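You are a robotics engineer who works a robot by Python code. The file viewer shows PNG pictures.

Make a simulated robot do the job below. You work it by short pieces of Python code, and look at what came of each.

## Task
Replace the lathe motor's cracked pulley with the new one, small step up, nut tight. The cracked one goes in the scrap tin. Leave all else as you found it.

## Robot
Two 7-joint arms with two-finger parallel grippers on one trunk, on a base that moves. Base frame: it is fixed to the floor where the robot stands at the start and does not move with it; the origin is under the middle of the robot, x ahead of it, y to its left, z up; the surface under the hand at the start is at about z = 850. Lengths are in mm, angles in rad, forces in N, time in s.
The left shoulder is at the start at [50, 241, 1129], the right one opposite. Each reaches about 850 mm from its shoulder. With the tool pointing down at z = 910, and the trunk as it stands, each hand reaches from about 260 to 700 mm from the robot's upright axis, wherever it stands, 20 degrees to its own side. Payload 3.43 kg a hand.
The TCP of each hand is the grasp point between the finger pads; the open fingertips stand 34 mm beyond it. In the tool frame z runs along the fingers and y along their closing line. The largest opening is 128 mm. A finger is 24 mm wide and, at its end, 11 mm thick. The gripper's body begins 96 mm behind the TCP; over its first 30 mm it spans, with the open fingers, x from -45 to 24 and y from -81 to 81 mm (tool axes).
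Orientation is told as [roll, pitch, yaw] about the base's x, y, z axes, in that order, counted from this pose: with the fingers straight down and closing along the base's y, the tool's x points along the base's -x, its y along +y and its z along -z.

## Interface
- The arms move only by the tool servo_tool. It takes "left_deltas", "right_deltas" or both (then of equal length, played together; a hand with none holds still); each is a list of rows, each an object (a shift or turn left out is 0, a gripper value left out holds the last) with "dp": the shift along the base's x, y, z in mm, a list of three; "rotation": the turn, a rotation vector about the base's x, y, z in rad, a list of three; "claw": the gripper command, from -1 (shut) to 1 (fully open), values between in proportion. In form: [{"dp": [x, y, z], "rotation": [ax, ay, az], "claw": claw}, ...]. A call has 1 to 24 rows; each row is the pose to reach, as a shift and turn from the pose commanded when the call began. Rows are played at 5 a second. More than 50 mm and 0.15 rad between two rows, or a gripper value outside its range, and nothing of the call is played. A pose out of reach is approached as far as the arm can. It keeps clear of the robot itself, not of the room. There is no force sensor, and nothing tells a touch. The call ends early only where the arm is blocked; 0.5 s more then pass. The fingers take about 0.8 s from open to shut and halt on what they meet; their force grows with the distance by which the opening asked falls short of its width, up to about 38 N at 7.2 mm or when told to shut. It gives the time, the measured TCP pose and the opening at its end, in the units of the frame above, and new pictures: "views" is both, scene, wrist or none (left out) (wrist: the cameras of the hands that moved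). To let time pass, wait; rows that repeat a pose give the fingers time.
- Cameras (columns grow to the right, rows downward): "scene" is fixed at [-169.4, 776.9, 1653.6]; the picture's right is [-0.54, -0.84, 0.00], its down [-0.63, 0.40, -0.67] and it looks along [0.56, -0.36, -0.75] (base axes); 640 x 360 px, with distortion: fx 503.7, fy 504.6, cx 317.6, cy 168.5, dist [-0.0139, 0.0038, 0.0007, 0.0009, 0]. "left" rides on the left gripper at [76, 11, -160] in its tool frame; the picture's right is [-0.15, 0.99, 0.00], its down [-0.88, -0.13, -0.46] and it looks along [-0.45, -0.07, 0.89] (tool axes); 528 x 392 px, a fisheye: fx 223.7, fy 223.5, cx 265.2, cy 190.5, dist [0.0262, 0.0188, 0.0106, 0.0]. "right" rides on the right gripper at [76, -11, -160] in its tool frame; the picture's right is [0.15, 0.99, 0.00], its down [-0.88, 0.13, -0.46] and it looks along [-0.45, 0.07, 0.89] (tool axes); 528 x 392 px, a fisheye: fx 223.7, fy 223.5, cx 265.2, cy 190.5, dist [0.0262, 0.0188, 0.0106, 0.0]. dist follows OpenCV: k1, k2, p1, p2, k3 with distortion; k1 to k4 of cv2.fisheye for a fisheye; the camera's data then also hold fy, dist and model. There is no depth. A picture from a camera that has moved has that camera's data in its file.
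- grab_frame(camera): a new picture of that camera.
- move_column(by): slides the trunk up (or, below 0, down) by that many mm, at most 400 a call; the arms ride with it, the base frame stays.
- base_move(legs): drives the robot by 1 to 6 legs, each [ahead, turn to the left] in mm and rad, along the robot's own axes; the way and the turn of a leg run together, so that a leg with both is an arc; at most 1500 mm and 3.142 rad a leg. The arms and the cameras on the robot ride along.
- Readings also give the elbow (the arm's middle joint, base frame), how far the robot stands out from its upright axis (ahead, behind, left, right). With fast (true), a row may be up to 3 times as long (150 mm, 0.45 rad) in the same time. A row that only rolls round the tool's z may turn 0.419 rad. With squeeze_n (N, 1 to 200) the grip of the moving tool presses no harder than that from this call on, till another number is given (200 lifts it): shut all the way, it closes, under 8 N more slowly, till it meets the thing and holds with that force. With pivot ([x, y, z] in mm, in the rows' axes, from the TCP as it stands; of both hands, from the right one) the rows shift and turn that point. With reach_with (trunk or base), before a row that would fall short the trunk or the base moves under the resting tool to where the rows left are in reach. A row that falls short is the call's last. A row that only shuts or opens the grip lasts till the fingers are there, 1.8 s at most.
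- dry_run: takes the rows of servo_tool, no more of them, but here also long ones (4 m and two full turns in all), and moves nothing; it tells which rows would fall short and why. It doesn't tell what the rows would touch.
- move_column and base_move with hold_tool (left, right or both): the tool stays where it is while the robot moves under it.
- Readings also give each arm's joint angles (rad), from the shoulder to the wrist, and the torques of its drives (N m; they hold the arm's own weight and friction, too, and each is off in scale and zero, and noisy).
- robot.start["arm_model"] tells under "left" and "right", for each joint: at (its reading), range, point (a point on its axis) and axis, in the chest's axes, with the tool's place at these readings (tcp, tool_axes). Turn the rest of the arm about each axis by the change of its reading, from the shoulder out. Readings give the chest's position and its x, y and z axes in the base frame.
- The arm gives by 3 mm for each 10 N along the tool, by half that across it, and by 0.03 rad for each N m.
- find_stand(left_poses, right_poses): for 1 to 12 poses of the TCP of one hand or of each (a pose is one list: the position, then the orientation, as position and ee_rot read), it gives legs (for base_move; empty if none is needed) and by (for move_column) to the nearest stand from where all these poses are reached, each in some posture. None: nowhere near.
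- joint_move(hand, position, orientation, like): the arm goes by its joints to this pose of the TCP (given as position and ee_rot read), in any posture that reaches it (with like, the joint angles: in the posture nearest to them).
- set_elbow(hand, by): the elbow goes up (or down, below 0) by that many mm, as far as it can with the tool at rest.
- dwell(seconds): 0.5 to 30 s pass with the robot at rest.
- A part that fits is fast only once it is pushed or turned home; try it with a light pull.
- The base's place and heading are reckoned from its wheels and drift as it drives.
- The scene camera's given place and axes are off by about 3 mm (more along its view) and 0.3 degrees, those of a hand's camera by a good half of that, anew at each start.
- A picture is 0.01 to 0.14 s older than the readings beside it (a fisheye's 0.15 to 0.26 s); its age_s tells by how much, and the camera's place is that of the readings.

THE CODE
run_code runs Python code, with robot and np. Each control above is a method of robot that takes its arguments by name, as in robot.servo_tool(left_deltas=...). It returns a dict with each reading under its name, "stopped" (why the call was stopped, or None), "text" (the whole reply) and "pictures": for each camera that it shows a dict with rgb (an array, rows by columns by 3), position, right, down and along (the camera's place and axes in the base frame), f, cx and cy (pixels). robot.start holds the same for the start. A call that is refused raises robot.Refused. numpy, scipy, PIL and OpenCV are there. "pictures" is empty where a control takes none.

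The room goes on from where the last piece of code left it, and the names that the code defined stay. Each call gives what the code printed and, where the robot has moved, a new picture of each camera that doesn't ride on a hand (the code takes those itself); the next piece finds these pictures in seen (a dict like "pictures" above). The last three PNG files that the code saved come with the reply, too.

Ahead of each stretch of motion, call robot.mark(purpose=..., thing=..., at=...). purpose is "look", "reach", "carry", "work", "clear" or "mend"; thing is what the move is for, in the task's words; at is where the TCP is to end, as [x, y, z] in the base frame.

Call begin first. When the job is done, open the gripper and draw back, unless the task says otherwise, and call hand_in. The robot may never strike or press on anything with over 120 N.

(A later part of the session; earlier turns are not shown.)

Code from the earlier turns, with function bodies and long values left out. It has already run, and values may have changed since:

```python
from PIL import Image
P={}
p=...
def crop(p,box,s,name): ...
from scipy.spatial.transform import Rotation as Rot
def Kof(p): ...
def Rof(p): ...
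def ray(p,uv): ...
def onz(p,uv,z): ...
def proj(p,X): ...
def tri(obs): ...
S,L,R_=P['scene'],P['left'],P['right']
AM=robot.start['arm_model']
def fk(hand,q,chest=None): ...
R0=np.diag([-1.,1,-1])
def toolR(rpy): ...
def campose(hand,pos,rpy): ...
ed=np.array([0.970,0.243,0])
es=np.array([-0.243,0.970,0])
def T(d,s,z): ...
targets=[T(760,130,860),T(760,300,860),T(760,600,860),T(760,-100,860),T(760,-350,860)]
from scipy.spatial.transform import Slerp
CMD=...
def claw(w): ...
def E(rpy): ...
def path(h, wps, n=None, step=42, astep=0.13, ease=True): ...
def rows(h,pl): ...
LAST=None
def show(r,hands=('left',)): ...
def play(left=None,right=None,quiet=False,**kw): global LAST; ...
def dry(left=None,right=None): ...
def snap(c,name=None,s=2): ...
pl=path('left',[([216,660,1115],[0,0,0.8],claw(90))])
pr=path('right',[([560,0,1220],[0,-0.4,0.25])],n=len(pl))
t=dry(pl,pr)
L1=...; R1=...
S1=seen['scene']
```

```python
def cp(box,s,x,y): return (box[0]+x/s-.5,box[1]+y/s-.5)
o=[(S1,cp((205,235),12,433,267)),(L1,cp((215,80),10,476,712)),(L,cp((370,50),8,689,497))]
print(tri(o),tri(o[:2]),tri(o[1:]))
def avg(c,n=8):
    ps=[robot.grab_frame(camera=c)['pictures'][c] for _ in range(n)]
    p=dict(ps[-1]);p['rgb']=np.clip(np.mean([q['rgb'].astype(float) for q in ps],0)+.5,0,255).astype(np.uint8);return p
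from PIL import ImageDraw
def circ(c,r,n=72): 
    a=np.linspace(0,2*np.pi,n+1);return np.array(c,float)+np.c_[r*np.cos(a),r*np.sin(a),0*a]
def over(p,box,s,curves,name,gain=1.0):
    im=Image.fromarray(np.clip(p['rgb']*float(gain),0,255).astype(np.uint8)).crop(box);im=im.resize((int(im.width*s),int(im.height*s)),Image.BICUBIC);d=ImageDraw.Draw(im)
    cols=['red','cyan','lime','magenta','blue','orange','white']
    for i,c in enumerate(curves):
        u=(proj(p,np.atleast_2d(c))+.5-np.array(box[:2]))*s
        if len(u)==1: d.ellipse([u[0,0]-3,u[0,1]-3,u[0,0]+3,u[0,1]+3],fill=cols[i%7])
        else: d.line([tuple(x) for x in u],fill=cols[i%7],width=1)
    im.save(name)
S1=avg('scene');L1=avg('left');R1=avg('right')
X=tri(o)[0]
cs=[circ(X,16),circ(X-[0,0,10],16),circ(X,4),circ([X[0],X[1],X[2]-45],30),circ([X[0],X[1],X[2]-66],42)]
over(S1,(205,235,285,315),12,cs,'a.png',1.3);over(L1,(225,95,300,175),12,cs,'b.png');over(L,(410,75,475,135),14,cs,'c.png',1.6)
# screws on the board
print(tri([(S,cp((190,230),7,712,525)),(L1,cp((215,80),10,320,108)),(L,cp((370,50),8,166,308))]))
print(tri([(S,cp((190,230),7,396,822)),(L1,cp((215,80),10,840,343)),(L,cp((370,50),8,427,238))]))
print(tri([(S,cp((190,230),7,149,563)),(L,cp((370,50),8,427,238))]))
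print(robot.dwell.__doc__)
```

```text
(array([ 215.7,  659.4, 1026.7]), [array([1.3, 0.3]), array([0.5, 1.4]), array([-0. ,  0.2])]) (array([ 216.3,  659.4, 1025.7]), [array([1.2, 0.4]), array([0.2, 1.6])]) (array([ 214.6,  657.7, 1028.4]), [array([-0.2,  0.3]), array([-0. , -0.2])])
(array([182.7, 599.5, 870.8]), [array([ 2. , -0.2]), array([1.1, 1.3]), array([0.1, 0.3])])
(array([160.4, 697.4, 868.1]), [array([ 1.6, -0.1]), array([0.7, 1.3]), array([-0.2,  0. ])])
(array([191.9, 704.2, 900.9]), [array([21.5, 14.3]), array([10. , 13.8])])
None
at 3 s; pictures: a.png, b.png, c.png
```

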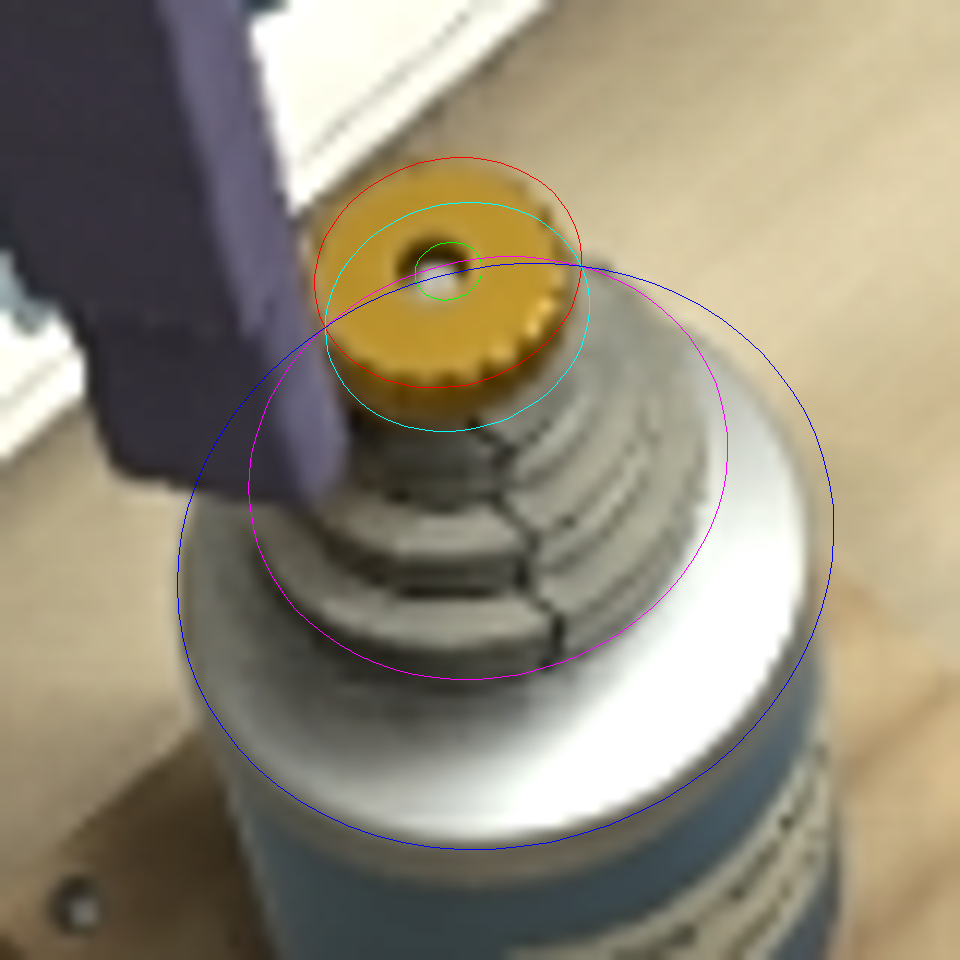

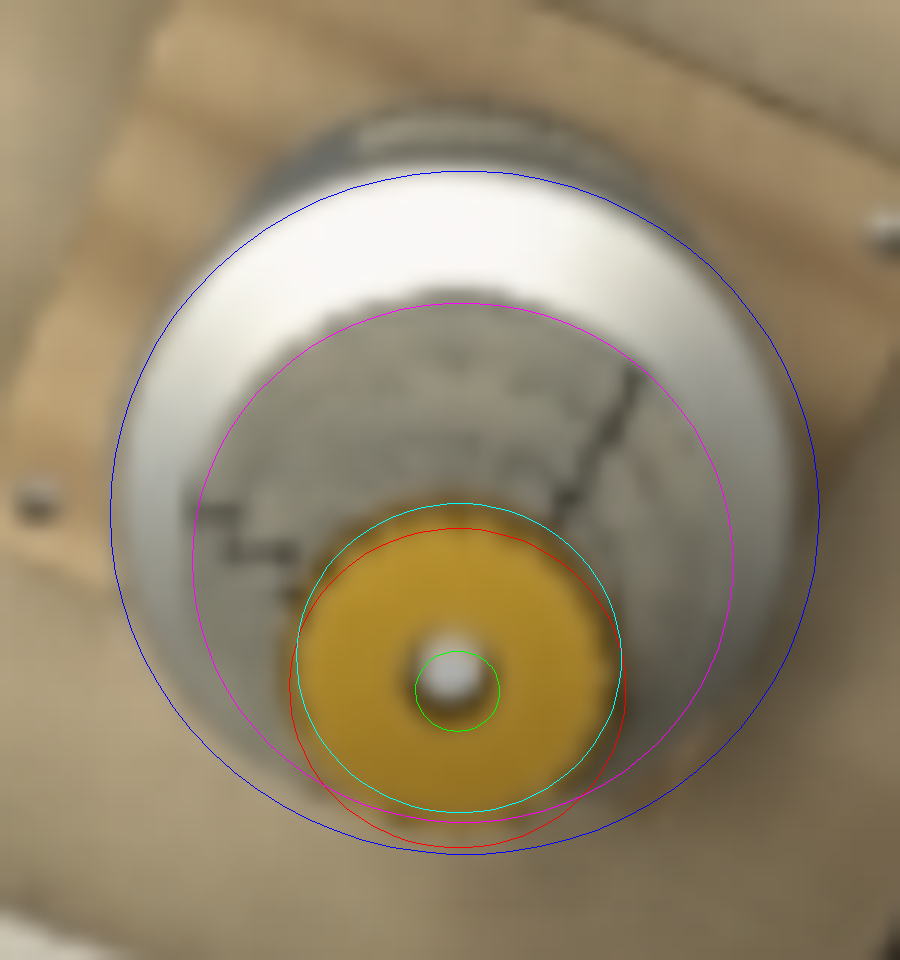

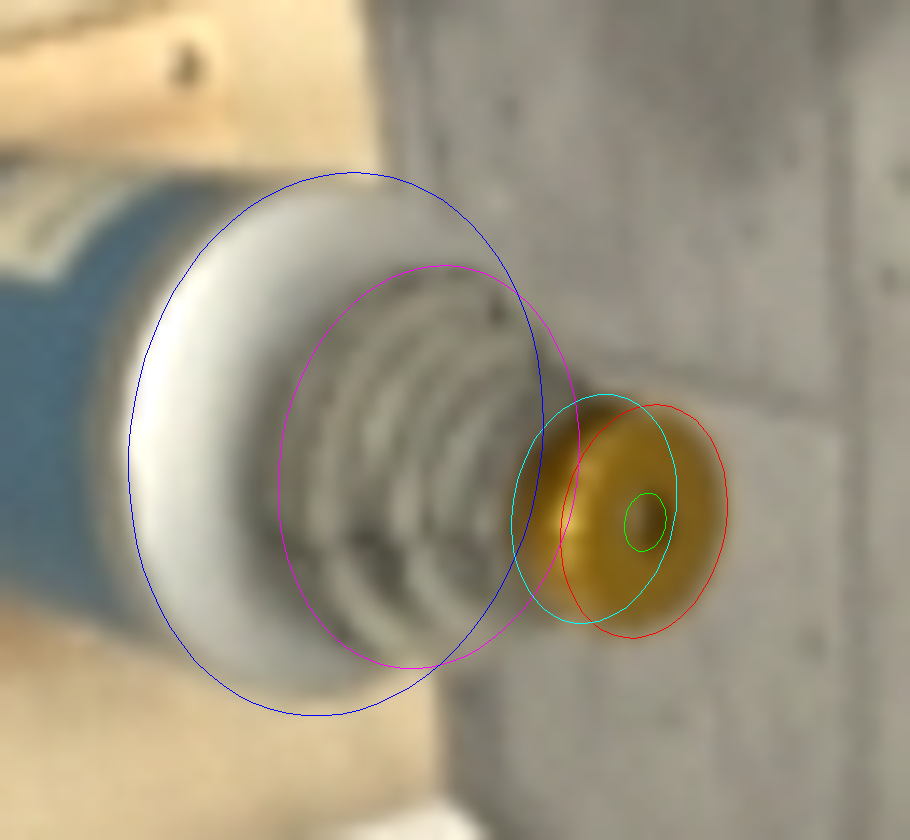

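```python
Xs=onz(S1,cp((205,235),12,433,267),1027);Xl=onz(L,cp((370,50),8,689,497),1027);print(Xs,Xl,onz(L1,cp((215,80),10,476,712),1027))
def stack(c,spec): return [circ([c[0],c[1],z],r) for r,z in spec]
spec=[(16,1027),(16,1017),(18,1008),(24,996),(30,984),(30,972)]
crop(S1,(215,245,275,305),16,'a.png')
over(S1,(215,245,275,305),16,stack(Xs,spec),'b.png',1.4)
im=np.clip((R1['rgb'].astype(float)-60)*1.4,0,255).astype(np.uint8);crop(im,(277,105,317,145),22,'c.png')
```

```text
[ 217.   660.8 1027. ] [ 215.3  659.2 1027. ] [ 214.6  657.9 1027. ]
at 3 s; pictures: a.png, b.png, c.png
```

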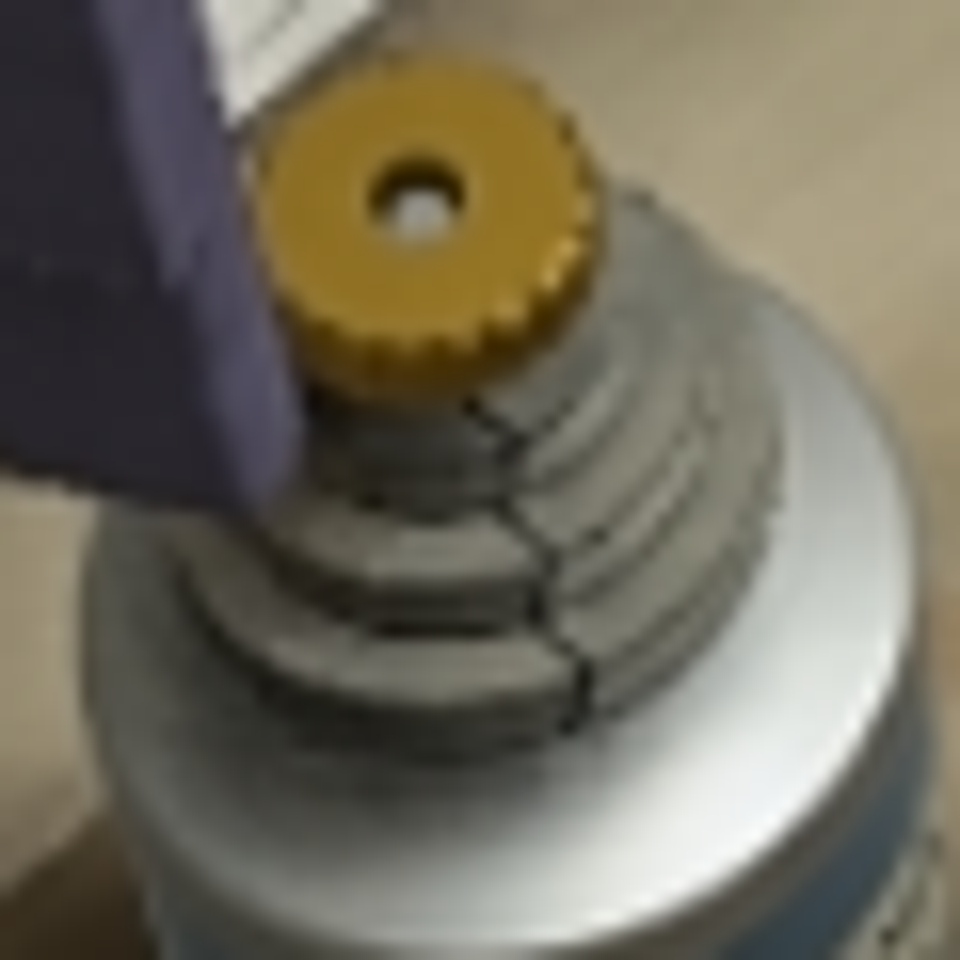

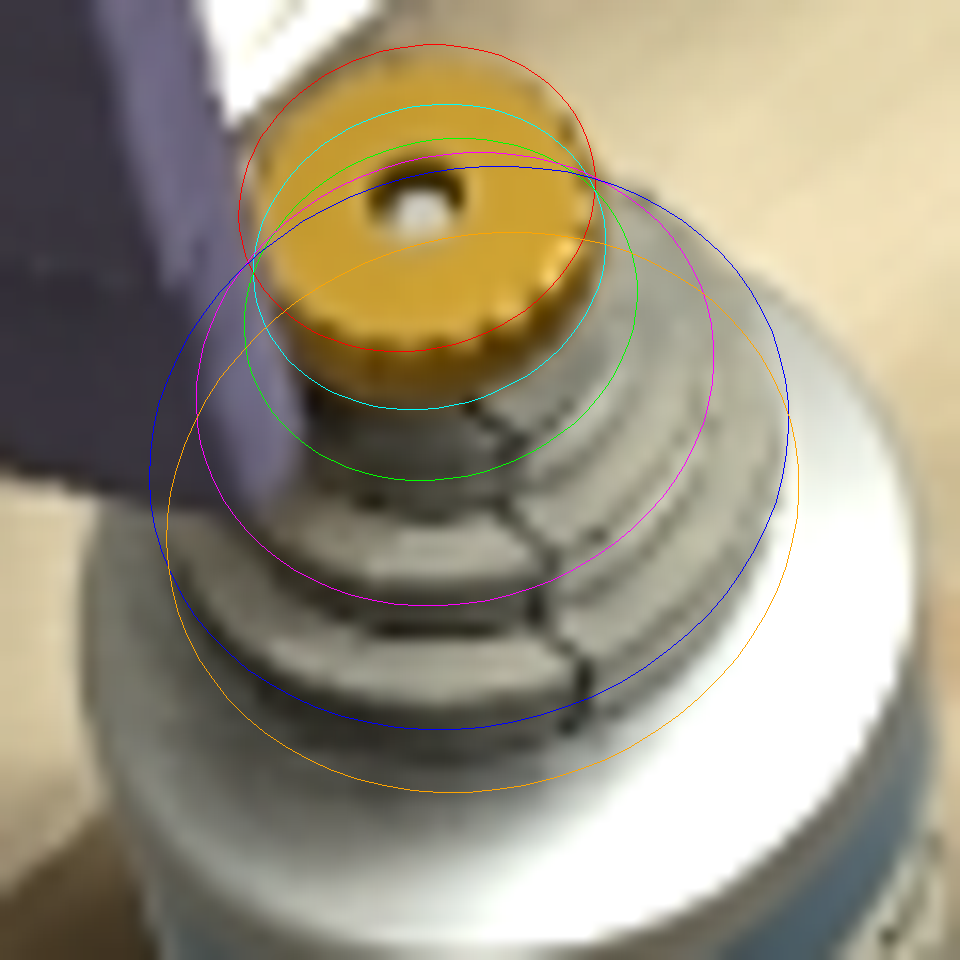

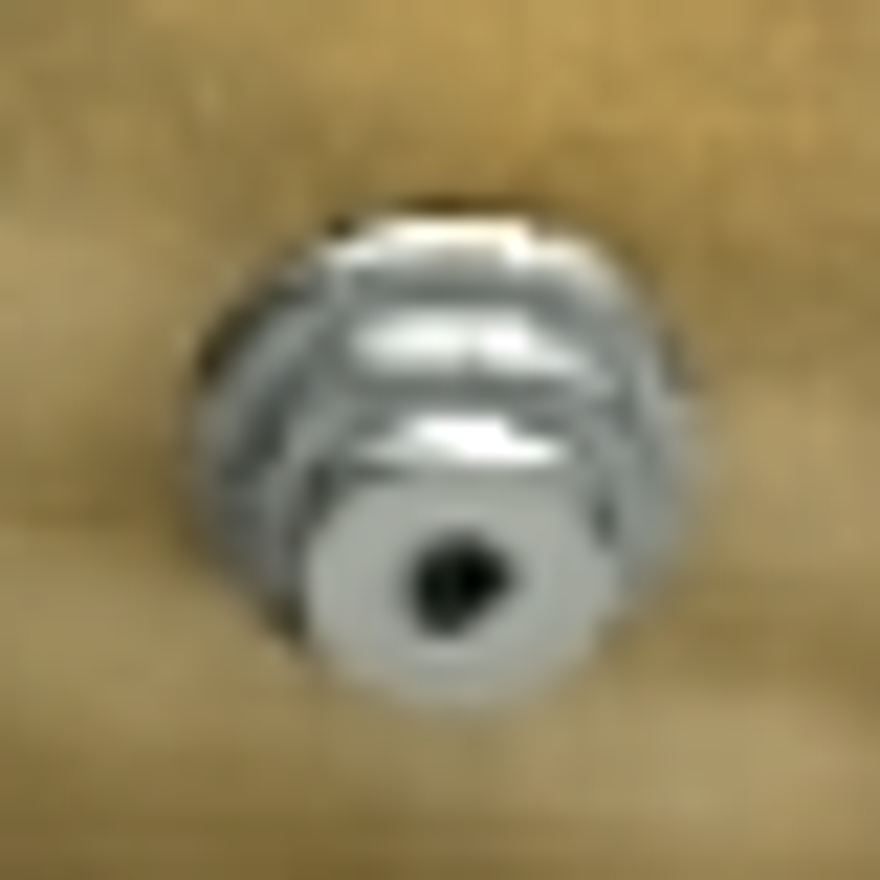

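```python
def ds(X): return np.array([X@ed,X@es,X[2]])
for n,a,b in [('FL',(360,405),(956,265)),('BR',(355,226),(838,314)),('FR',(516,312),(898,228)),('BL',(202,322),(912,336))]:
    X,e=tri([(S,cp((260,0),5,*a)),(R1,cp((0,0),2,*b))]);print(n,X,ds(X),e)
X,e=tri([(S,cp((260,0),5,495,290)),(R1,cp((0,0),2,816,248))]);print('spindle',X,ds(X),e)
X,e=tri([(S1,(384,67)),(R1,cp((0,0),2,703,183))]);print('stud',X,ds(X),e)
for z in (875,880,885):
    print(z,[ds(onz(R1,cp((270,95),9,*uv),z)) for uv in [(598,228),(1050,315),(908,594),(492,528)]])
print('floor',[ds(onz(R1,cp((270,95),9,*uv),852)) for uv in [(590,160),(875,512),(525,452)]])
print('pulley',onz(R1,cp((277,105),22,460,585),886))
print('bed back edge',ds(onz(R1,(300,98),905)),ds(onz(R1,(300,98),915)))
print(LAST['stands out'])
poses=[[215,658,1049,0,0,1.5],[215,658,1049,0,0,3.0],[660,270,915,0,0,0.245+1.57],[690,120,900,0,0,0.245],[690,120,1050,0,0,0.245],[230,540,882,0,0,1.5]]
r=robot.find_stand(left_poses=poses);print(r['text'])
```

```text
FL [ 442.2  349.8 1059. ] [ 513.9  231.9 1059. ] [array([1.6, 1.5]), array([-0.3,  2.2])]
BR [ 545.4  285.6 1056.1] [ 598.5  144.5 1056.1] [array([0.5, 0.6]), array([-0.1,  0.8])]
FR [ 456.5  265.1 1057.1] [ 507.2  146.2 1057.1] [array([2.4, 2.1]), array([-0.3,  3.8])]
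BL [ 516.5  376.7 1064.3] [ 592.6  239.9 1064.3] [array([0.1, 0.1]), array([-0. ,  0.1])]
spindle [ 513.8  236.8 1025.9] [ 555.9  104.9 1025.9] [array([0.2, 0.2]), array([-0. ,  0.3])]
stud [535.1 146.2 952.8] [554.6  11.8 952.8] [array([-0.4, -0.3]), array([-0. , -0.6])]
875 [array([666.3,  35.7, 875. ]), array([658.4, 175.9, 875. ]), array([768.5, 182.6, 875. ]), array([774.2,  40.5, 875. ])]
880 [array([663.5,  33.7, 880. ]), array([655.8, 172.4, 880. ]), array([764.6, 179.1, 880. ]), array([770.3,  38.5, 880. ])]
885 [array([660.8,  31.8, 885. ]), array([653.1, 168.9, 885. ]), array([760.8, 175.5, 885. ]), array([766.4,  36.5, 885. ])]
floor [array([658.3,  35.2, 852. ]), array([756.2, 171. , 852. ]), array([760.7,  50.1, 852. ])]
pulley [703.1 124.3 886. ]
bed back edge [615.1 -68.4 905. ] [610.4 -70.2 915. ]
[601.0, 280.0, 724.0, 299.0]
legs: [[0.0, -1.571], [-150.0, 0.0], [0.0, 0.524]]
by: 0.0
at 3 s; pictures: scene
```

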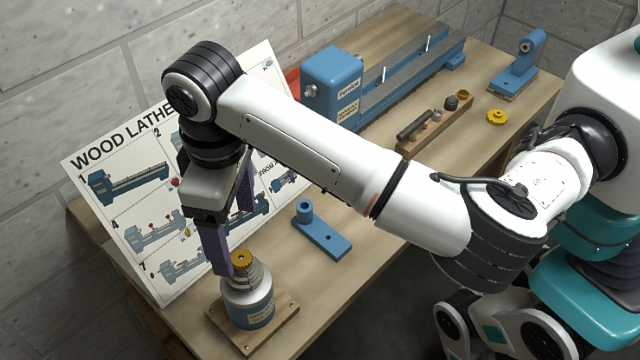

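```python
def ony(p,uv,y):
    d=ray(p,uv);o=p['position'];return o+d*(y-o[1])/d[1]
for n,uv in dict(teal=(524,205),teal2=(545,238),hip=(529,280),bellow=(572,262),chest=(570,80)).items():
    print(n,[ony(S1,uv,y) for y in (50,100,150)])
for uv in [(255,37),(300,38),(323,31),(250,20),(350,27)]: print(uv,[onz(R_,uv,z) for z in (1000,900,850,600)])
def emul(ah,turn,col,wps):
    # emulate stand
    bx=np.array([ah*np.cos(turn/2),ah*np.sin(turn/2),col]);Rb=Rot.from_euler('z',turn)
    pl=[(Rb.inv().apply(np.array(p,float)-bx),Rb.inv()*E(r),0.) for p,r in wps]
    return robot.dry_run(left_deltas=rows('left',pl))['text']
route=[([215,658,1115],[0,0,1.0]),([215,658,1045],[0,0,1.0]),([215,658,1130],[0,0,1.0]),(T(430,230,1140),[0,0,0.6]),(T(600,70,1120),[0,0,0.245]),(T(713,90,1020),[0,0,0.245]),(T(713,90,900),[0,0,0.245]),(T(713,90,980),[0,0,0.245]),(T(712,-50,980),[0,0,0.245]),(T(712,-50,895),[0,0,0.245]),(T(700,-50,1020),[0,0,0.245]),(T(430,100,1130),[0,0,0.5]),([215,658,1130],[0,0,1.0])]
for st in [(0,0,0),(70,0,60),(70,-0.1,60),(60,-0.2,60),(80,-0.1,80),(90,0,80)]:
    print(st,emul(*st,route))
```

```text
teal [array([145.4,  50. , 798. ]), array([123.7, 100. , 856.9]), array([102.1, 150. , 915.7])]
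teal2 [array([ 73.5,  50. , 762.7]), array([ 56.8, 100. , 824. ]), array([ 40.1, 150. , 885.3])]
hip [array([ 56. ,  50. , 611.8]), array([ 40.5, 100. , 683.4]), array([ 25. , 150. , 755.1])]
bellow [array([  4. ,  50. , 763.1]), array([ -7.9, 100. , 824.3]), array([-19.8, 150. , 885.6])]
chest [array([ 170.4,   50. , 1117.1]), array([ 147.,  100., 1154.]), array([ 123.6,  150. , 1190.9])]
(255, 37) [array([ 160.6,   24.6, 1000. ]), array([140.9,  17.5, 900. ]), array([131.,  14., 850.]), array([ 81.8,  -3.7, 600. ])]
(300, 38) [array([ 152. ,   83.3, 1000. ]), array([129.6,  94.9, 900. ]), array([118.4, 100.6, 850. ]), array([ 62.4, 129.5, 600. ])]
(323, 31) [array([ 135.4,  112.2, 1000. ]), array([107.8, 132.9, 900. ]), array([ 93.9, 143.2, 850. ]), array([ 24.8, 194.9, 600. ])]
(250, 20) [array([ 137.9,   14.7, 1000. ]), array([111. ,   4.5, 900. ]), array([ 97.6,  -0.6, 850. ]), array([ 30.4, -26.1, 600. ])]
(350, 27) [array([ 119.7,  148.2, 1000. ]), array([ 87.1, 180.3, 900. ]), array([ 70.8, 196.3, 850. ]), array([-10.8, 276.5, 600. ])]
(0, 0, 0) left hand would fall short: row 5, 6, 7, 8, 9, 10, 11, 12 (row 5: joint 2 at its end (1 is at the shoulder); short by 46.0 mm and 0.07 rad; another posture of the arm reaches the last pose; with reach_with the robot looks for a place from which the rows are in reach)
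(70, 0, 60) left hand would fall short: row 6, 7, 8, 9, 10, 11, 12 (row 6: joint 1, 2 at its end (1 is at the shoulder); short by 53.0 mm and 0.0 rad; another posture of the arm reaches the last pose; with reach_with the robot looks for a place from which the rows are in reach)
(70, -0.1, 60) left hand would fall short: row 7, 9, 10, 11, 12 (row 7: joint 1, 2 at its end (1 is at the shoulder); short by 27.0 mm and 0.0 rad; another posture of the arm reaches the last pose; with reach_with the robot looks for a place from which the rows are in reach)
(60, -0.2, 60) left hand would fall short: row 9, 10, 11 (row 9: joint 1, 2 at its end (1 is at the shoulder); short by 54.0 mm and 0.0 rad; another posture of the arm reaches the last pose; with reach_with the robot looks for a place from which the rows are in reach)
(80, -0.1, 80) left hand would fall short: row 7, 9, 10, 11, 12, 13 (row 7: joint 1, 2 at its end (1 is at the shoulder); short by 27.0 mm and 0.0 rad; another posture of the arm reaches the last pose; with reach_with the robot looks for a place from which the rows are in reach)
(90, 0, 80) left hand would fall short: row 6, 7, 8, 9, 10, 11, 12, 13 (row 6: joint 1, 2 at its end (1 is at the shoulder); short by 17.0 mm and 0.0 rad; another posture of the arm reaches the last pose; with reach_with the robot looks for a place from which the rows are in reach)
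at 3 s; pictures: scene
```

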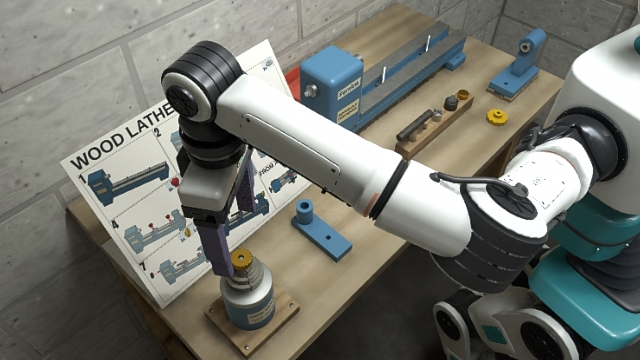

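```python
route=[([215,658,1115],[0,0,0.8]),([215,658,1045],[0,0,0.8]),([215,658,1045],[0,0,3.0]),([215,658,1045],[0,0,5.0]),([215,658,1045],[0,0,3.0]),([215,658,1045],[0,0,1.0]),([230,540,1070],[0,0,1.0]),([230,540,882],[0,0,1.0]),([230,540,1070],[0,0,1.0]),([215,658,1130],[0,0,1.0]),(T(430,230,1140),[0,0,0.6]),(T(600,70,1120),[0,0,0.245]),(T(713,90,1020),[0,0,0.245]),(T(713,90,900),[0,0,0.245]),(T(713,90,980),[0,0,0.245]),(T(712,-50,980),[0,0,0.245]),(T(712,-50,895),[0,0,0.245]),(T(700,-50,1020),[0,0,0.245]),(T(430,100,1130),[0,0,0.5]),([215,658,1130],[0,0,1.0])]
def emul2(ah,turn,col,wps):
    try: return emul(ah,turn,col,wps)
    except Exception as e: return 'ERR '+str(e)
rA=route[:2]+route[6:]
for st in [(0,-0.5,0),(0,-0.5,60),(0,-0.6,60),(0,-0.7,60),(40,-0.45,60),(40,-0.55,60),(60,-0.4,60),(60,-0.5,90)]:
    print(st,emul2(*st,rA)[:200])
print('table leg',onz(S1,(460,258),0),onz(S1,(455,250),0))
print('tailstock',tri([(S1,(526,46)),(R_,(132,176))]))
```

```text
(0, -0.5, 0) left hand would fall short: row 1, 2, 3, 4, 5, 6, 7, 8, 16 (row 1: joint 2, 6, 7 at its end (1 is at the shoulder); short by 53.0 mm and 0.07 rad; another posture of the arm reaches the last pose; wit
(0, -0.5, 60) left hand would fall short: row 1, 2, 3, 4, 5, 6, 7, 16 (row 1: joint 2, 6, 7 at its end (1 is at the shoulder); short by 34.0 mm and 0.052 rad; another posture of the arm reaches the last pose; with 
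(0, -0.6, 60) left hand would fall short: row 1, 2, 3, 4, 5, 6, 7, 8, 16 (row 1: joint 2, 6 at its end (1 is at the shoulder); short by 135.0 mm and 0.209 rad; another posture of the arm reaches the last pose; with
(0, -0.7, 60) left hand would fall short: row 1, 2, 3, 4, 5, 6, 7, 8, 16 (row 1: joint 2, 6 at its end (1 is at the shoulder); short by 224.0 mm and 0.332 rad; another posture of the arm reaches the last pose; with
(40, -0.45, 60) left hand would fall short: row 1, 2, 3, 4, 5, 6, 7, 8, 16 (row 1: joint 2, 6, 7 at its end (1 is at the shoulder); short by 62.0 mm and 0.07 rad; another posture of the arm reaches the last pose; wit
(40, -0.55, 60) left hand would fall short: row 1, 2, 3, 4, 5, 6, 7, 8, 16 (row 1: joint 2, 6 at its end (1 is at the shoulder); short by 145.0 mm and 0.192 rad; another posture of the arm reaches the last pose; with
(60, -0.4, 60) left hand would fall short: row 1, 2, 3, 4, 5, 6, 7, 8, 16 (row 1: joint 2, 6, 7 at its end (1 is at the shoulder); short by 61.0 mm and 0.07 rad; another posture of the arm reaches the last pose; wit
(60, -0.5, 90) left hand would fall short: row 1, 2, 3, 4, 5, 6, 7, 8, 16 (row 1: joint 2, 6, 7 at its end (1 is at the shoulder); short by 124.0 mm and 0.14 rad; another posture of the arm reaches the last pose; wi
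table leg [ 395.1 -228.4    0. ] [ 431.8 -237.     0. ]
tailstock (array([ 414.5, -189.6,  952.8]), [array([0.5, 0.3]), array([0.2, 0.7])])
at 3 s; pictures: scene
```

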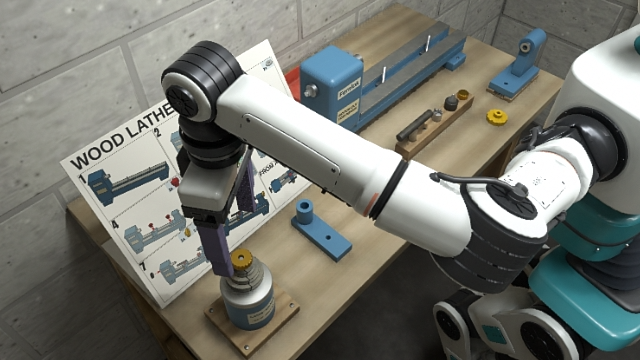

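```python
from scipy.optimize import least_squares, minimize
RNG=np.array(AM['left']['range'])
def ik_margin(pos,yaw,q0,hand='left',pitch=0):
    Rt=toolR([0,pitch,yaw])
    def con(x):
        p,Rm,_=fk(hand,x[:7]);return np.r_[(p-pos)/300,Rot.from_matrix(Rm@Rt.T).as_rotvec()[:2]]
    idx=[0,1,2,3,4,5]
    res=minimize(lambda x:-x[7],np.r_[q0,0],method='SLSQP',constraints=[{'type':'eq','fun':con},{'type':'ineq','fun':lambda x:np.r_[x[idx]-RNG[idx,0]-x[7],RNG[idx,1]-x[idx]-x[7]]}],options={'maxiter':100})
    return res.x,np.abs(con(res.x)).max()
q0=np.array(LAST['left_joint angles'])
tg={'motor':[215,658,1045],'motorup':[215,658,1110],'nut':[250,530,882],'tin':T(713,90,900),'pul':T(712,-50,895),'pulup':T(700,-50,1010)}
for ah,turn,col in [(0,0,0),(0,0,90),(0,-0.3,90),(0,-0.4,90),(0,-0.5,90),(40,-0.35,90),(70,-0.25,90),(70,-0.3,90),(0,-0.6,0),(0,-0.6,90)]:
    bx=np.array([ah*np.cos(turn/2),ah*np.sin(turn/2),1128.6+col]);Rb=Rot.from_euler('z',turn)
    out=[]
    for k,v in tg.items():
        x,e=ik_margin(Rb.inv().apply(np.array(v)-bx),0,q0);out.append(f"{k}:{x[7]:.2f}"+('' if e<1e-3 else '!'))
    print((ah,turn,col),out)
```

```text
(0, 0, 0) ['motor:0.40', 'motorup:0.31', 'nut:0.47', 'tin:-3228571272981.38!', 'pul:-2891073119008.73!', 'pulup:-696551863181.36!']
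(0, 0, 90) ['motor:0.51', 'motorup:0.43', 'nut:0.52', 'tin:-50954427976722.18!', 'pul:-2073847585632397.50!', 'pulup:-121654328448168.95!']
(0, -0.3, 90) ['motor:0.16', 'motorup:0.16', 'nut:0.30', 'tin:0.70', 'pul:0.53', 'pulup:-0.14']
(0, -0.4, 90) ['motor:0.05', 'motorup:0.06', 'nut:0.30', 'tin:0.70', 'pul:0.69', 'pulup:0.01']
(0, -0.5, 90) ['motor:-0.03', 'motorup:-0.02', 'nut:0.39', 'tin:0.70', 'pul:0.70', 'pulup:0.15']
(40, -0.35, 90) ['motor:0.04', 'motorup:0.05', 'nut:0.31', 'tin:0.71', 'pul:0.71', 'pulup:0.06']
(70, -0.25, 90) ['motor:0.08', 'motorup:0.09', 'nut:0.28', 'tin:0.71', 'pul:-0.38', 'pulup:0.58']
(70, -0.3, 90) ['motor:0.04', 'motorup:0.05', 'nut:0.30', 'tin:0.71', 'pul:0.71', 'pulup:0.58']
(0, -0.6, 0) ['motor:-0.08', 'motorup:-0.08', 'nut:-0.27', 'tin:0.48', 'pul:0.56', 'pulup:0.35']
(0, -0.6, 90) ['motor:-0.09', 'motorup:-0.09', 'nut:0.52', 'tin:0.70', 'pul:0.71', 'pulup:0.52']
at 3 s; pictures: none, as the robot has not moved
```

```python
np.set_printoptions(precision=2,suppress=True)
def tool2w(r,pts,h='left'): return np.array(r[h+'_position'])+np.atleast_2d(np.array(pts,float))@toolR(r[h+'_ee_rot']).T
w=LAST['left_grip_width']
cs=[tool2w(LAST,[[-12,s*w/2,0],[-12,s*w/2,34],[12,s*w/2,34],[12,s*w/2,0]]) for s in(-1,1)]+[tool2w(LAST,[[12,s*w/2,34],[12,s*(w/2+11),34]]) for s in(-1,1)]
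over(L1,(170,140,250,220),11,cs,'a.png',1.3);over(L1,(295,130,375,210),11,cs,'b.png',1.3)
print(toolR(LAST['left_ee_rot']).T@(L1['position']-LAST['left_position']))
```

```text
[  76.86   12.82 -159.36]
at 3 s; pictures: a.png, b.png
```

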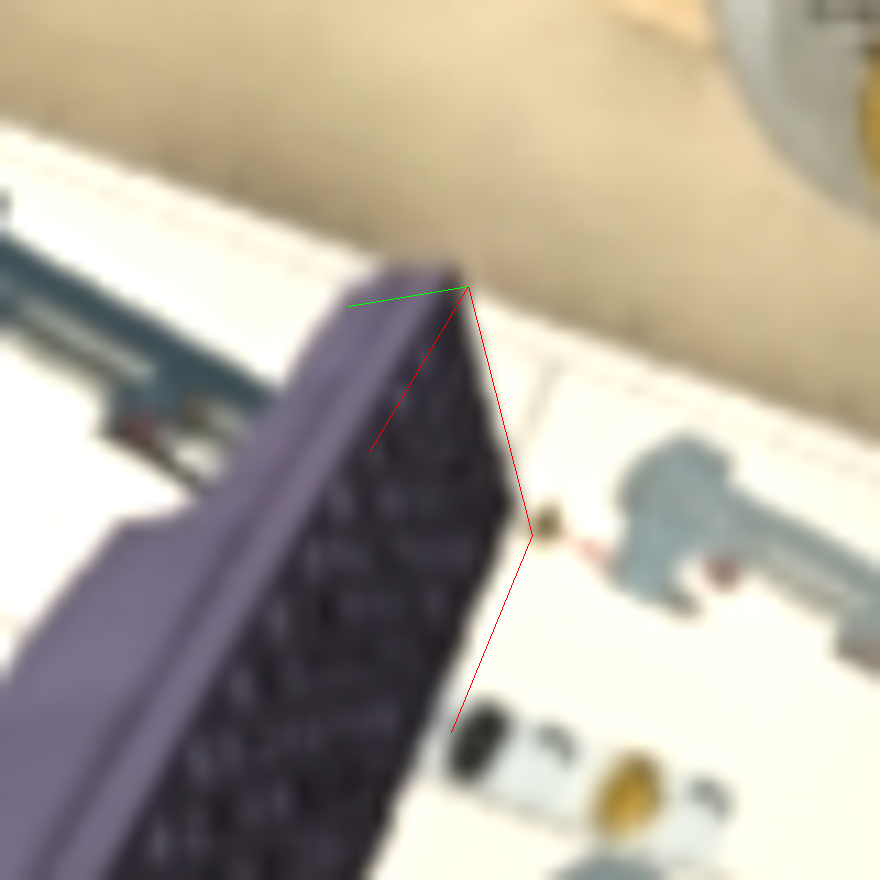

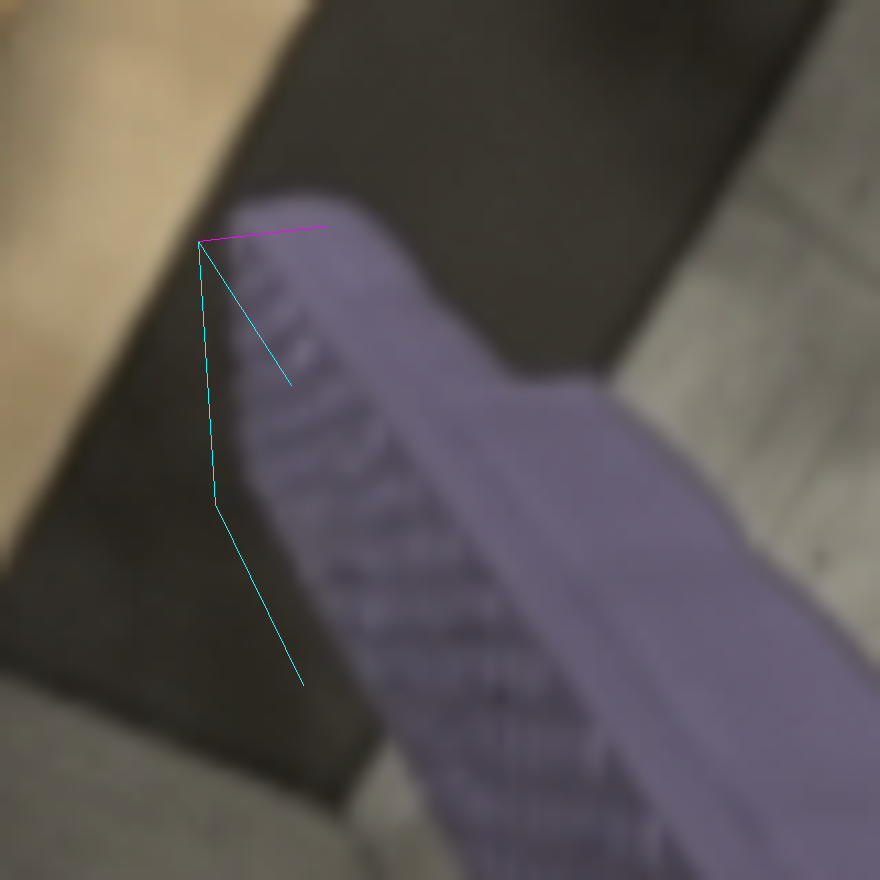

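```python
for i in range(2):
    r=robot.grab_frame(camera='left');p=r['pictures']['left'];Rt=toolR(r['left_ee_rot'])
    print(r['left_position'],r['left_ee_rot'],r['left_grip_width'],Rt.T@(p['position']-r['left_position']),np.round(Rt.T@Rof(p),4).tolist())
st=robot.start;Rt=toolR(st['left_ee_rot']);print(Rt.T@(L['position']-st['left_position']),np.round(Rt.T@Rof(L),4).tolist())
p,Rm,_=fk('left',r['left_joint angles']);print(p+r['chest position'],Rot.from_matrix(Rm@R0).as_euler('xyz').round(4).tolist())
print(LAST['left_position'],LAST['left_grip_width'])
```

```text
Traceback (most recent call last):
  File "code15", line 3, in <module>
    r=robot.grab_frame(camera='left');p=r['pictures']['left'];Rt=toolR(r['left_ee_rot'])
                                                                       ~^^^^^^^^^^^^^^^
KeyError: 'left_ee_rot'
at 3 s; pictures: none, as the robot has not moved
```

```python
r=robot.grab_frame(camera='left');print(r.keys(),r['text'][:500])
r=LAST;p=L1;Rt=toolR(r['left_ee_rot'])
print(r['left_position'],r['left_ee_rot'],r['left_grip_width'],Rt.T@(p['position']-r['left_position']),np.round(Rt.T@Rof(p),4).tolist())
st=robot.start;Rt=toolR(st['left_ee_rot']);print(Rt.T@(L['position']-st['left_position']),np.round(Rt.T@Rof(L),4).tolist())
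print(Rt.T@(st['pictures']['left']['position']-st['left_position']))
p,Rm,_=fk('left',r['left_joint angles']);print(p+r['chest position'],Rot.from_matrix(Rm@R0).as_euler('xyz').round(4).tolist())
for pp,rr in((R_,st),(R1,LAST)):
    Rt=toolR(rr['right_ee_rot']);print(Rt.T@(pp['position']-rr['right_position']))
```

```text
dict_keys(['stopped', 'text', 'taken', 'pictures']) taken
[215.8, 661.3, 1112.3] [-0.002, -0.003, 0.798] 93.9 [  76.86   12.82 -159.36] [[-0.1454, -0.8803, -0.4516], [0.9894, -0.1296, -0.0659], [-0.0005, -0.4564, 0.8898]]
[  76.63   11.74 -158.97] [[-0.1477, -0.8805, -0.4504], [0.989, -0.1307, -0.0688], [0.0017, -0.4556, 0.8902]]
[  76.63   11.74 -158.97]
[ 215.54  662.29 1111.97] [-0.0016, -0.0038, 0.7977]
[  76.86  -10.76 -160.71]
[  72.58  -11.12 -161.1 ]
at 3 s; pictures: none, as the robot has not moved
```

```python
for h,pp,rr in (('right',R_,st),('right',R1,LAST),('left',L,st),('left',L1,LAST)):
    p,Rm,_=fk(h,rr[h+'_joint angles']);p=p+rr['chest position']
    Rt=toolR(rr[h+'_ee_rot'])
    print(h,'read',rr[h+'_position'],'fk',p,'cam',pp['position'],'cam in fk tool',Rm.T@(pp['position']-p),'rot',np.round(Rot.from_matrix(Rt.T@Rof(pp)).as_rotvec(),4).tolist())
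for i in range(3):
    p=robot.grab_frame(camera='right')['pictures']['right'];print(p['position'],p['along'].tolist(),p['age_s'])
print(LAST['text'])
print(robot.dry_run(left_deltas=[{'dp':[0,0,0]}]).keys())
```

```text
right read [299.5, 57.5, 1155.1] fk [ 299.58   59.56 1155.11] cam [ 222.8   46.9 1315.9] cam in fk tool [  76.59  -12.72 -160.87] rot [-0.3924, -0.3357, 1.396]
right read [558.7, 1.4, 1218.6] fk [ 559.4     2.55 1218.94] cam [ 435.9  -41.5 1338.7] cam in fk tool [  73.62  -12.17 -161.14] rot [-0.3919, -0.3366, 1.393]
left read [227.9, 295.3, 1216.6] fk [ 226.97  296.13 1215.98] cam [ 151.1  306.8 1375.5] cam in fk tool [  75.65   10.84 -159.61] rot [-0.3482, -0.407, 1.683]
left read [215.8, 661.3, 1112.3] fk [ 215.54  662.29 1111.97] cam [ 152.4  615.1 1271.4] cam in fk tool [  77.27   11.98 -159.75] rot [-0.3511, -0.4056, 1.6811]
[ 435.9  -41.5 1338.7] [0.7221, 0.2553, -0.643] 0.182
[ 435.9  -41.5 1338.7] [0.7221, 0.2553, -0.643] 0.182
[ 435.9  -41.5 1338.7] [0.7221, 0.2553, -0.643] 0.182
time_s: 3.4
left_position: [215.8, 661.3, 1112.3]
left_ee_rot: [-0.002, -0.003, 0.798]
left_grip_width: 93.9
left_joint angles: [0.628, 2.149, -0.553, 1.346, -1.147, 1.808, -2.845]
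left_joint torques: [1.34, 7.64, 3.82, -2.24, -0.08, 0.0, 0.02]
left_elbow: [-33.6, 505.9, 1267.3]
right_position: [558.7, 1.4, 1218.6]
right_ee_rot: [0.002, -0.4, 0.248]
right_grip_width: 127.9
right_joint angles: [2.182, 0.045, -1.525, 0.908, -1.367, 1.676, -2.484]
right_joint torques: [13.66, 3.5, 3.88, -2.7, -0.21, -0.31, 0.05]
right_elbow: [305.5, -233.3, 1303.8]
left joints allow a turn about the tool's z of: [0.175, -6.109]
right joints allow a turn about the tool's z of: [5.585, -0.524]
trunk travel left (down, up): [-300.0, 101.0]
robot x, y, heading: [0.6, -1.7, 0.004]
stands out: [601.0, 280.0, 724.0, 299.0]
chest position: [0.2, 0.4, 1128.3]
chest axes: [[1.0, 0.0, 0.0], [0.0, 1.0, 0.0], [0.0, 0.0, 1.0]]
dict_keys(['stopped', 'text', 'every row is in reach', 'pictures'])
at 3 s; pictures: scene
```

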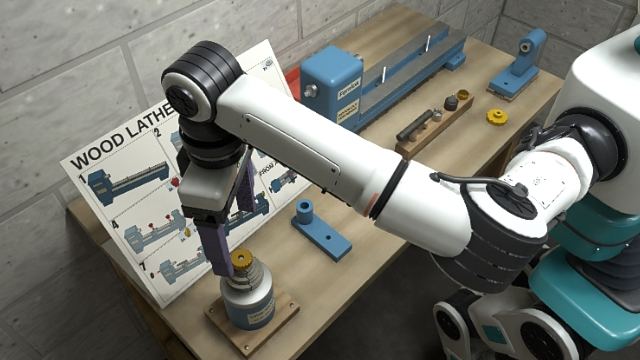

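```python
def pose(r,h='left'):
    p,Rm,_=fk(h,r[h+'_joint angles']);C=np.array(r['chest axes'],float).T
    u,s,v=np.linalg.svd(C@Rm)
    return C@p+r['chest position'],u@v
MNT={'t':np.array([76.,11,-160]),'R':Rot.concatenate([Rot.from_matrix(toolR(rr['left_ee_rot']).T@Rof(pp)) for pp,rr in((L,st),(L1,LAST))]).mean().as_matrix()}
def fixcam(p,r):
    t,Rm=pose(r);q=dict(p);q['position']=t+Rm@MNT['t'];M=Rm@MNT['R'];q['right'],q['down'],q['along']=M[:,0],M[:,1],M[:,2];q['r']=r;return q
def t2w(r,pts): t,Rm=pose(r);return t+np.atleast_2d(np.array(pts,float))@Rm.T
r1=LAST
obs=np.array([cp((170,140),11,455,260),cp((170,140),11,515,510),cp((295,130),11,226,208),cp((295,130),11,243,478)])
def res(x):
    MNT['t']=np.array([76+x[0],11+x[1],-160]);q=fixcam(L1,r1);ww=x[2]
    return (proj(q,t2w(r1,[[12,-ww/2,34],[-12,-ww/2,34],[12,ww/2,34],[-12,ww/2,34]]))-obs).ravel()
s=least_squares(res,[0,0,94]);print(s.x,s.fun);res(s.x)
q1=fixcam(L1,r1);q0_=fixcam(L,st)
print(onz(q1,cp((215,80),10,476,712),1027),tri([(q1,cp((215,80),10,476,712)),(q0_,cp((370,50),8,689,497))]))
print('tool',pose(r1)[0])
```

```text
[-1.55  1.27 97.56] [-0.2   0.14  0.25  0.13  0.01  0.12 -0.04 -0.41]
[ 216.67  659.97 1027.  ] (array([ 216.09,  659.63, 1028.87]), [array([ 0. , -0.1]), array([0. , 0.1])])
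tool [ 215.54  662.29 1111.97]
at 3 s; pictures: none, as the robot has not moved
```

```python
robot.mark(purpose='reach',thing='nut on the lathe motor',at=[216.5,659.8,1049])
pr=path('right',[([320,-110,1180],[0,0,0])])
pl=path('left',[([217,657.5,1085],None,claw(56)),([217,657.5,1052],None,claw(50))],n=len(pr))
t=dry(pl,pr);print(len(pl),t)
if 'every row' in t:
    r=play(pl,pr);print(pose(r)[0])
    L2=fixcam(avg('left',4),r);S2=avg('scene',4)
    N=np.array([216.5,659.8,1028])
    over(L2,(215,130,325,240),9,[circ(N,16),circ(N-[0,0,10],16),circ(N,4),t2w(r,[[0,0,pose(r)[0][2]-1028]])],'a.png');crop(S2,(190,215,300,315),9,'b.png')
```

```text
9 every row is in reach
left pos [215.4, 658.2, 1048.8] rot [-0.004, -0.001, 0.798] w 50.4 
   q [0.754, 2.135, -0.773, 1.489, -1.175, 1.66, -2.801] tq [1.47, 6.9, 3.97, -2.6, 0.0, 0.0, 0.01] elb [-44.7, 510.5, 1249.7] 
   cmd [ 217.   657.5 1052. ] [0.0, 0.0, 0.8]
right pos [317.4, -109.4, 1180.1] rot [0.0, 0.0, -0.002] w 127.9 
   q [2.334, 0.546, -1.497, 1.787, -0.806, 1.85, -1.761] tq [8.47, -0.51, 3.98, -4.64, 0.07, 0.03, -0.02] elb [250.0, -384.9, 1319.1] 
   cmd [ 320. -110. 1180.] [0.0, 0.0, 0.0]
t 5.9 stopped None chest [0.2, 0.4, 1128.7]
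[ 214.85  659.75 1049.89]
at 6 s; pictures: scene, a.png, b.png
```

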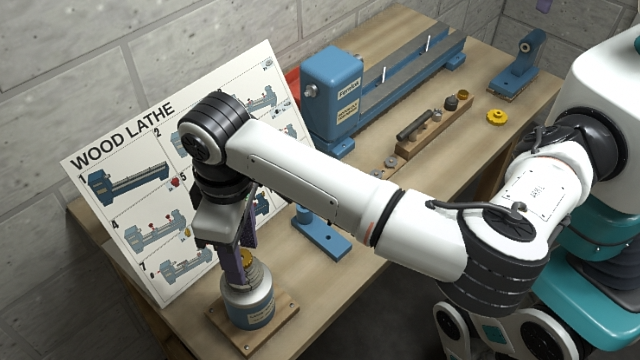

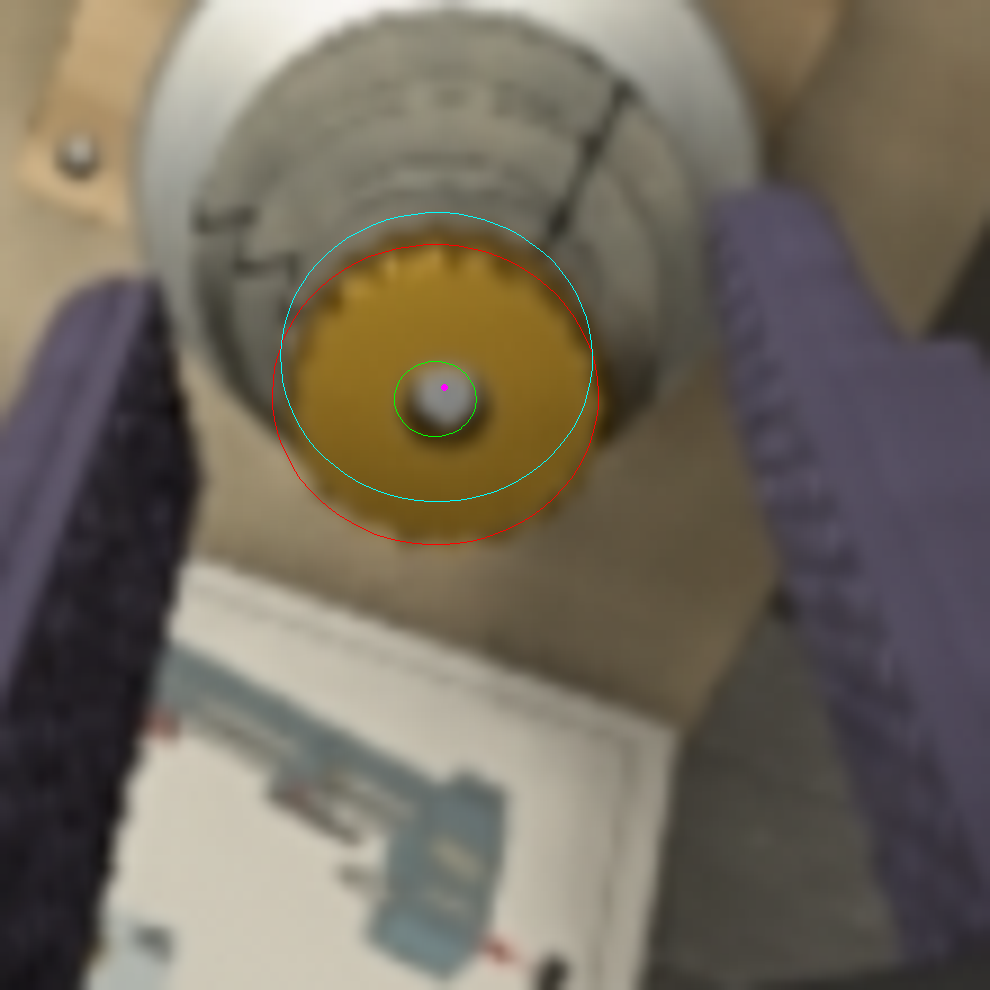

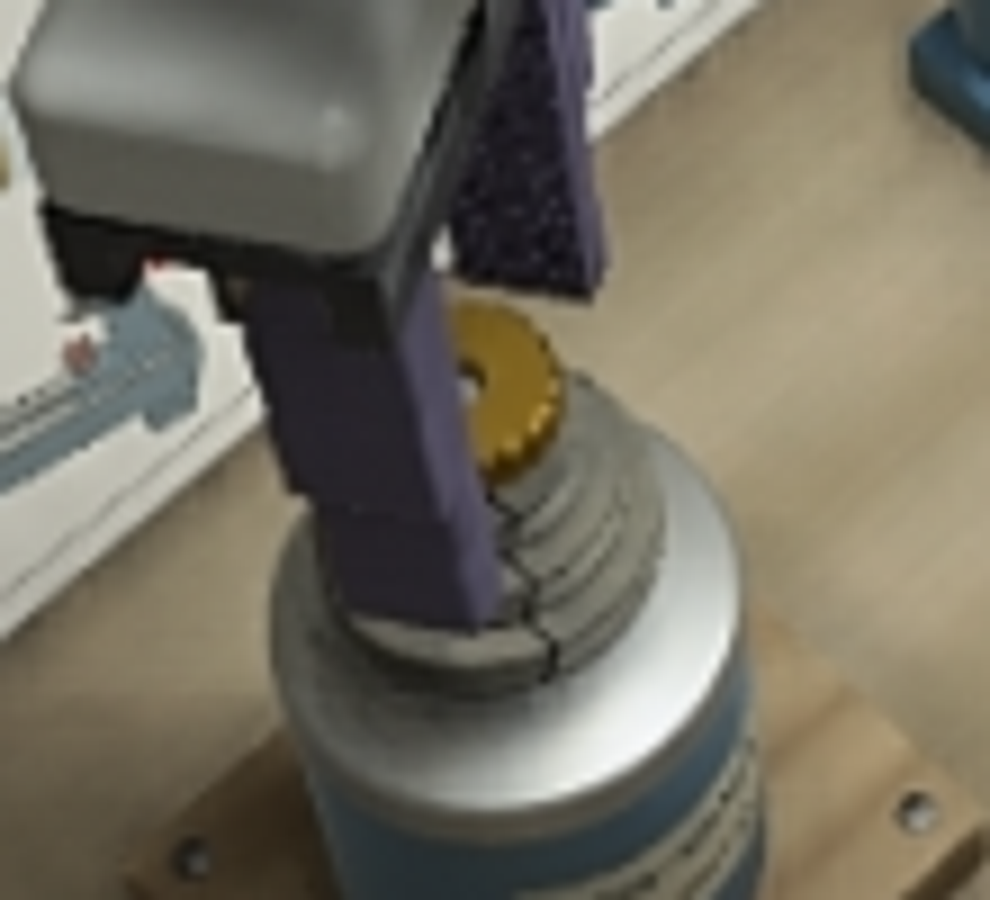

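```python
r2=r
Nl=onz(L2,cp((215,130),9,447,402),1028);print(Nl)
print(tri([(L2,cp((215,130),9,447,402)),(q1,cp((215,80),10,476,712)),(q0_,cp((370,50),8,689,497))]))
w=r['left_grip_width']+3.5
off=onz(S1,cp((205,235),12,433,267),1028)-Nl;print(off)
cs=[t2w(r,[[-12,-w/2,10],[-12,-w/2,34],[12,-w/2,34],[12,-w/2,10]])+off,t2w(r,[[-12,w/2+8,10],[-12,w/2+8,34],[12,w/2+8,34],[12,w/2+8,10]])+off,circ(Nl+off,16)]
over(S2,(210,230,280,300),14,cs,'b.png',1.4)
```

```text
[ 216.02  660.87 1028.  ]
(array([ 216.12,  660.25, 1028.28]), [array([-0.6, -0.2]), array([0.5, 0.1]), array([0., 0.])])
[0.38 0.09 0.  ]
at 6 s; pictures: b.png
```

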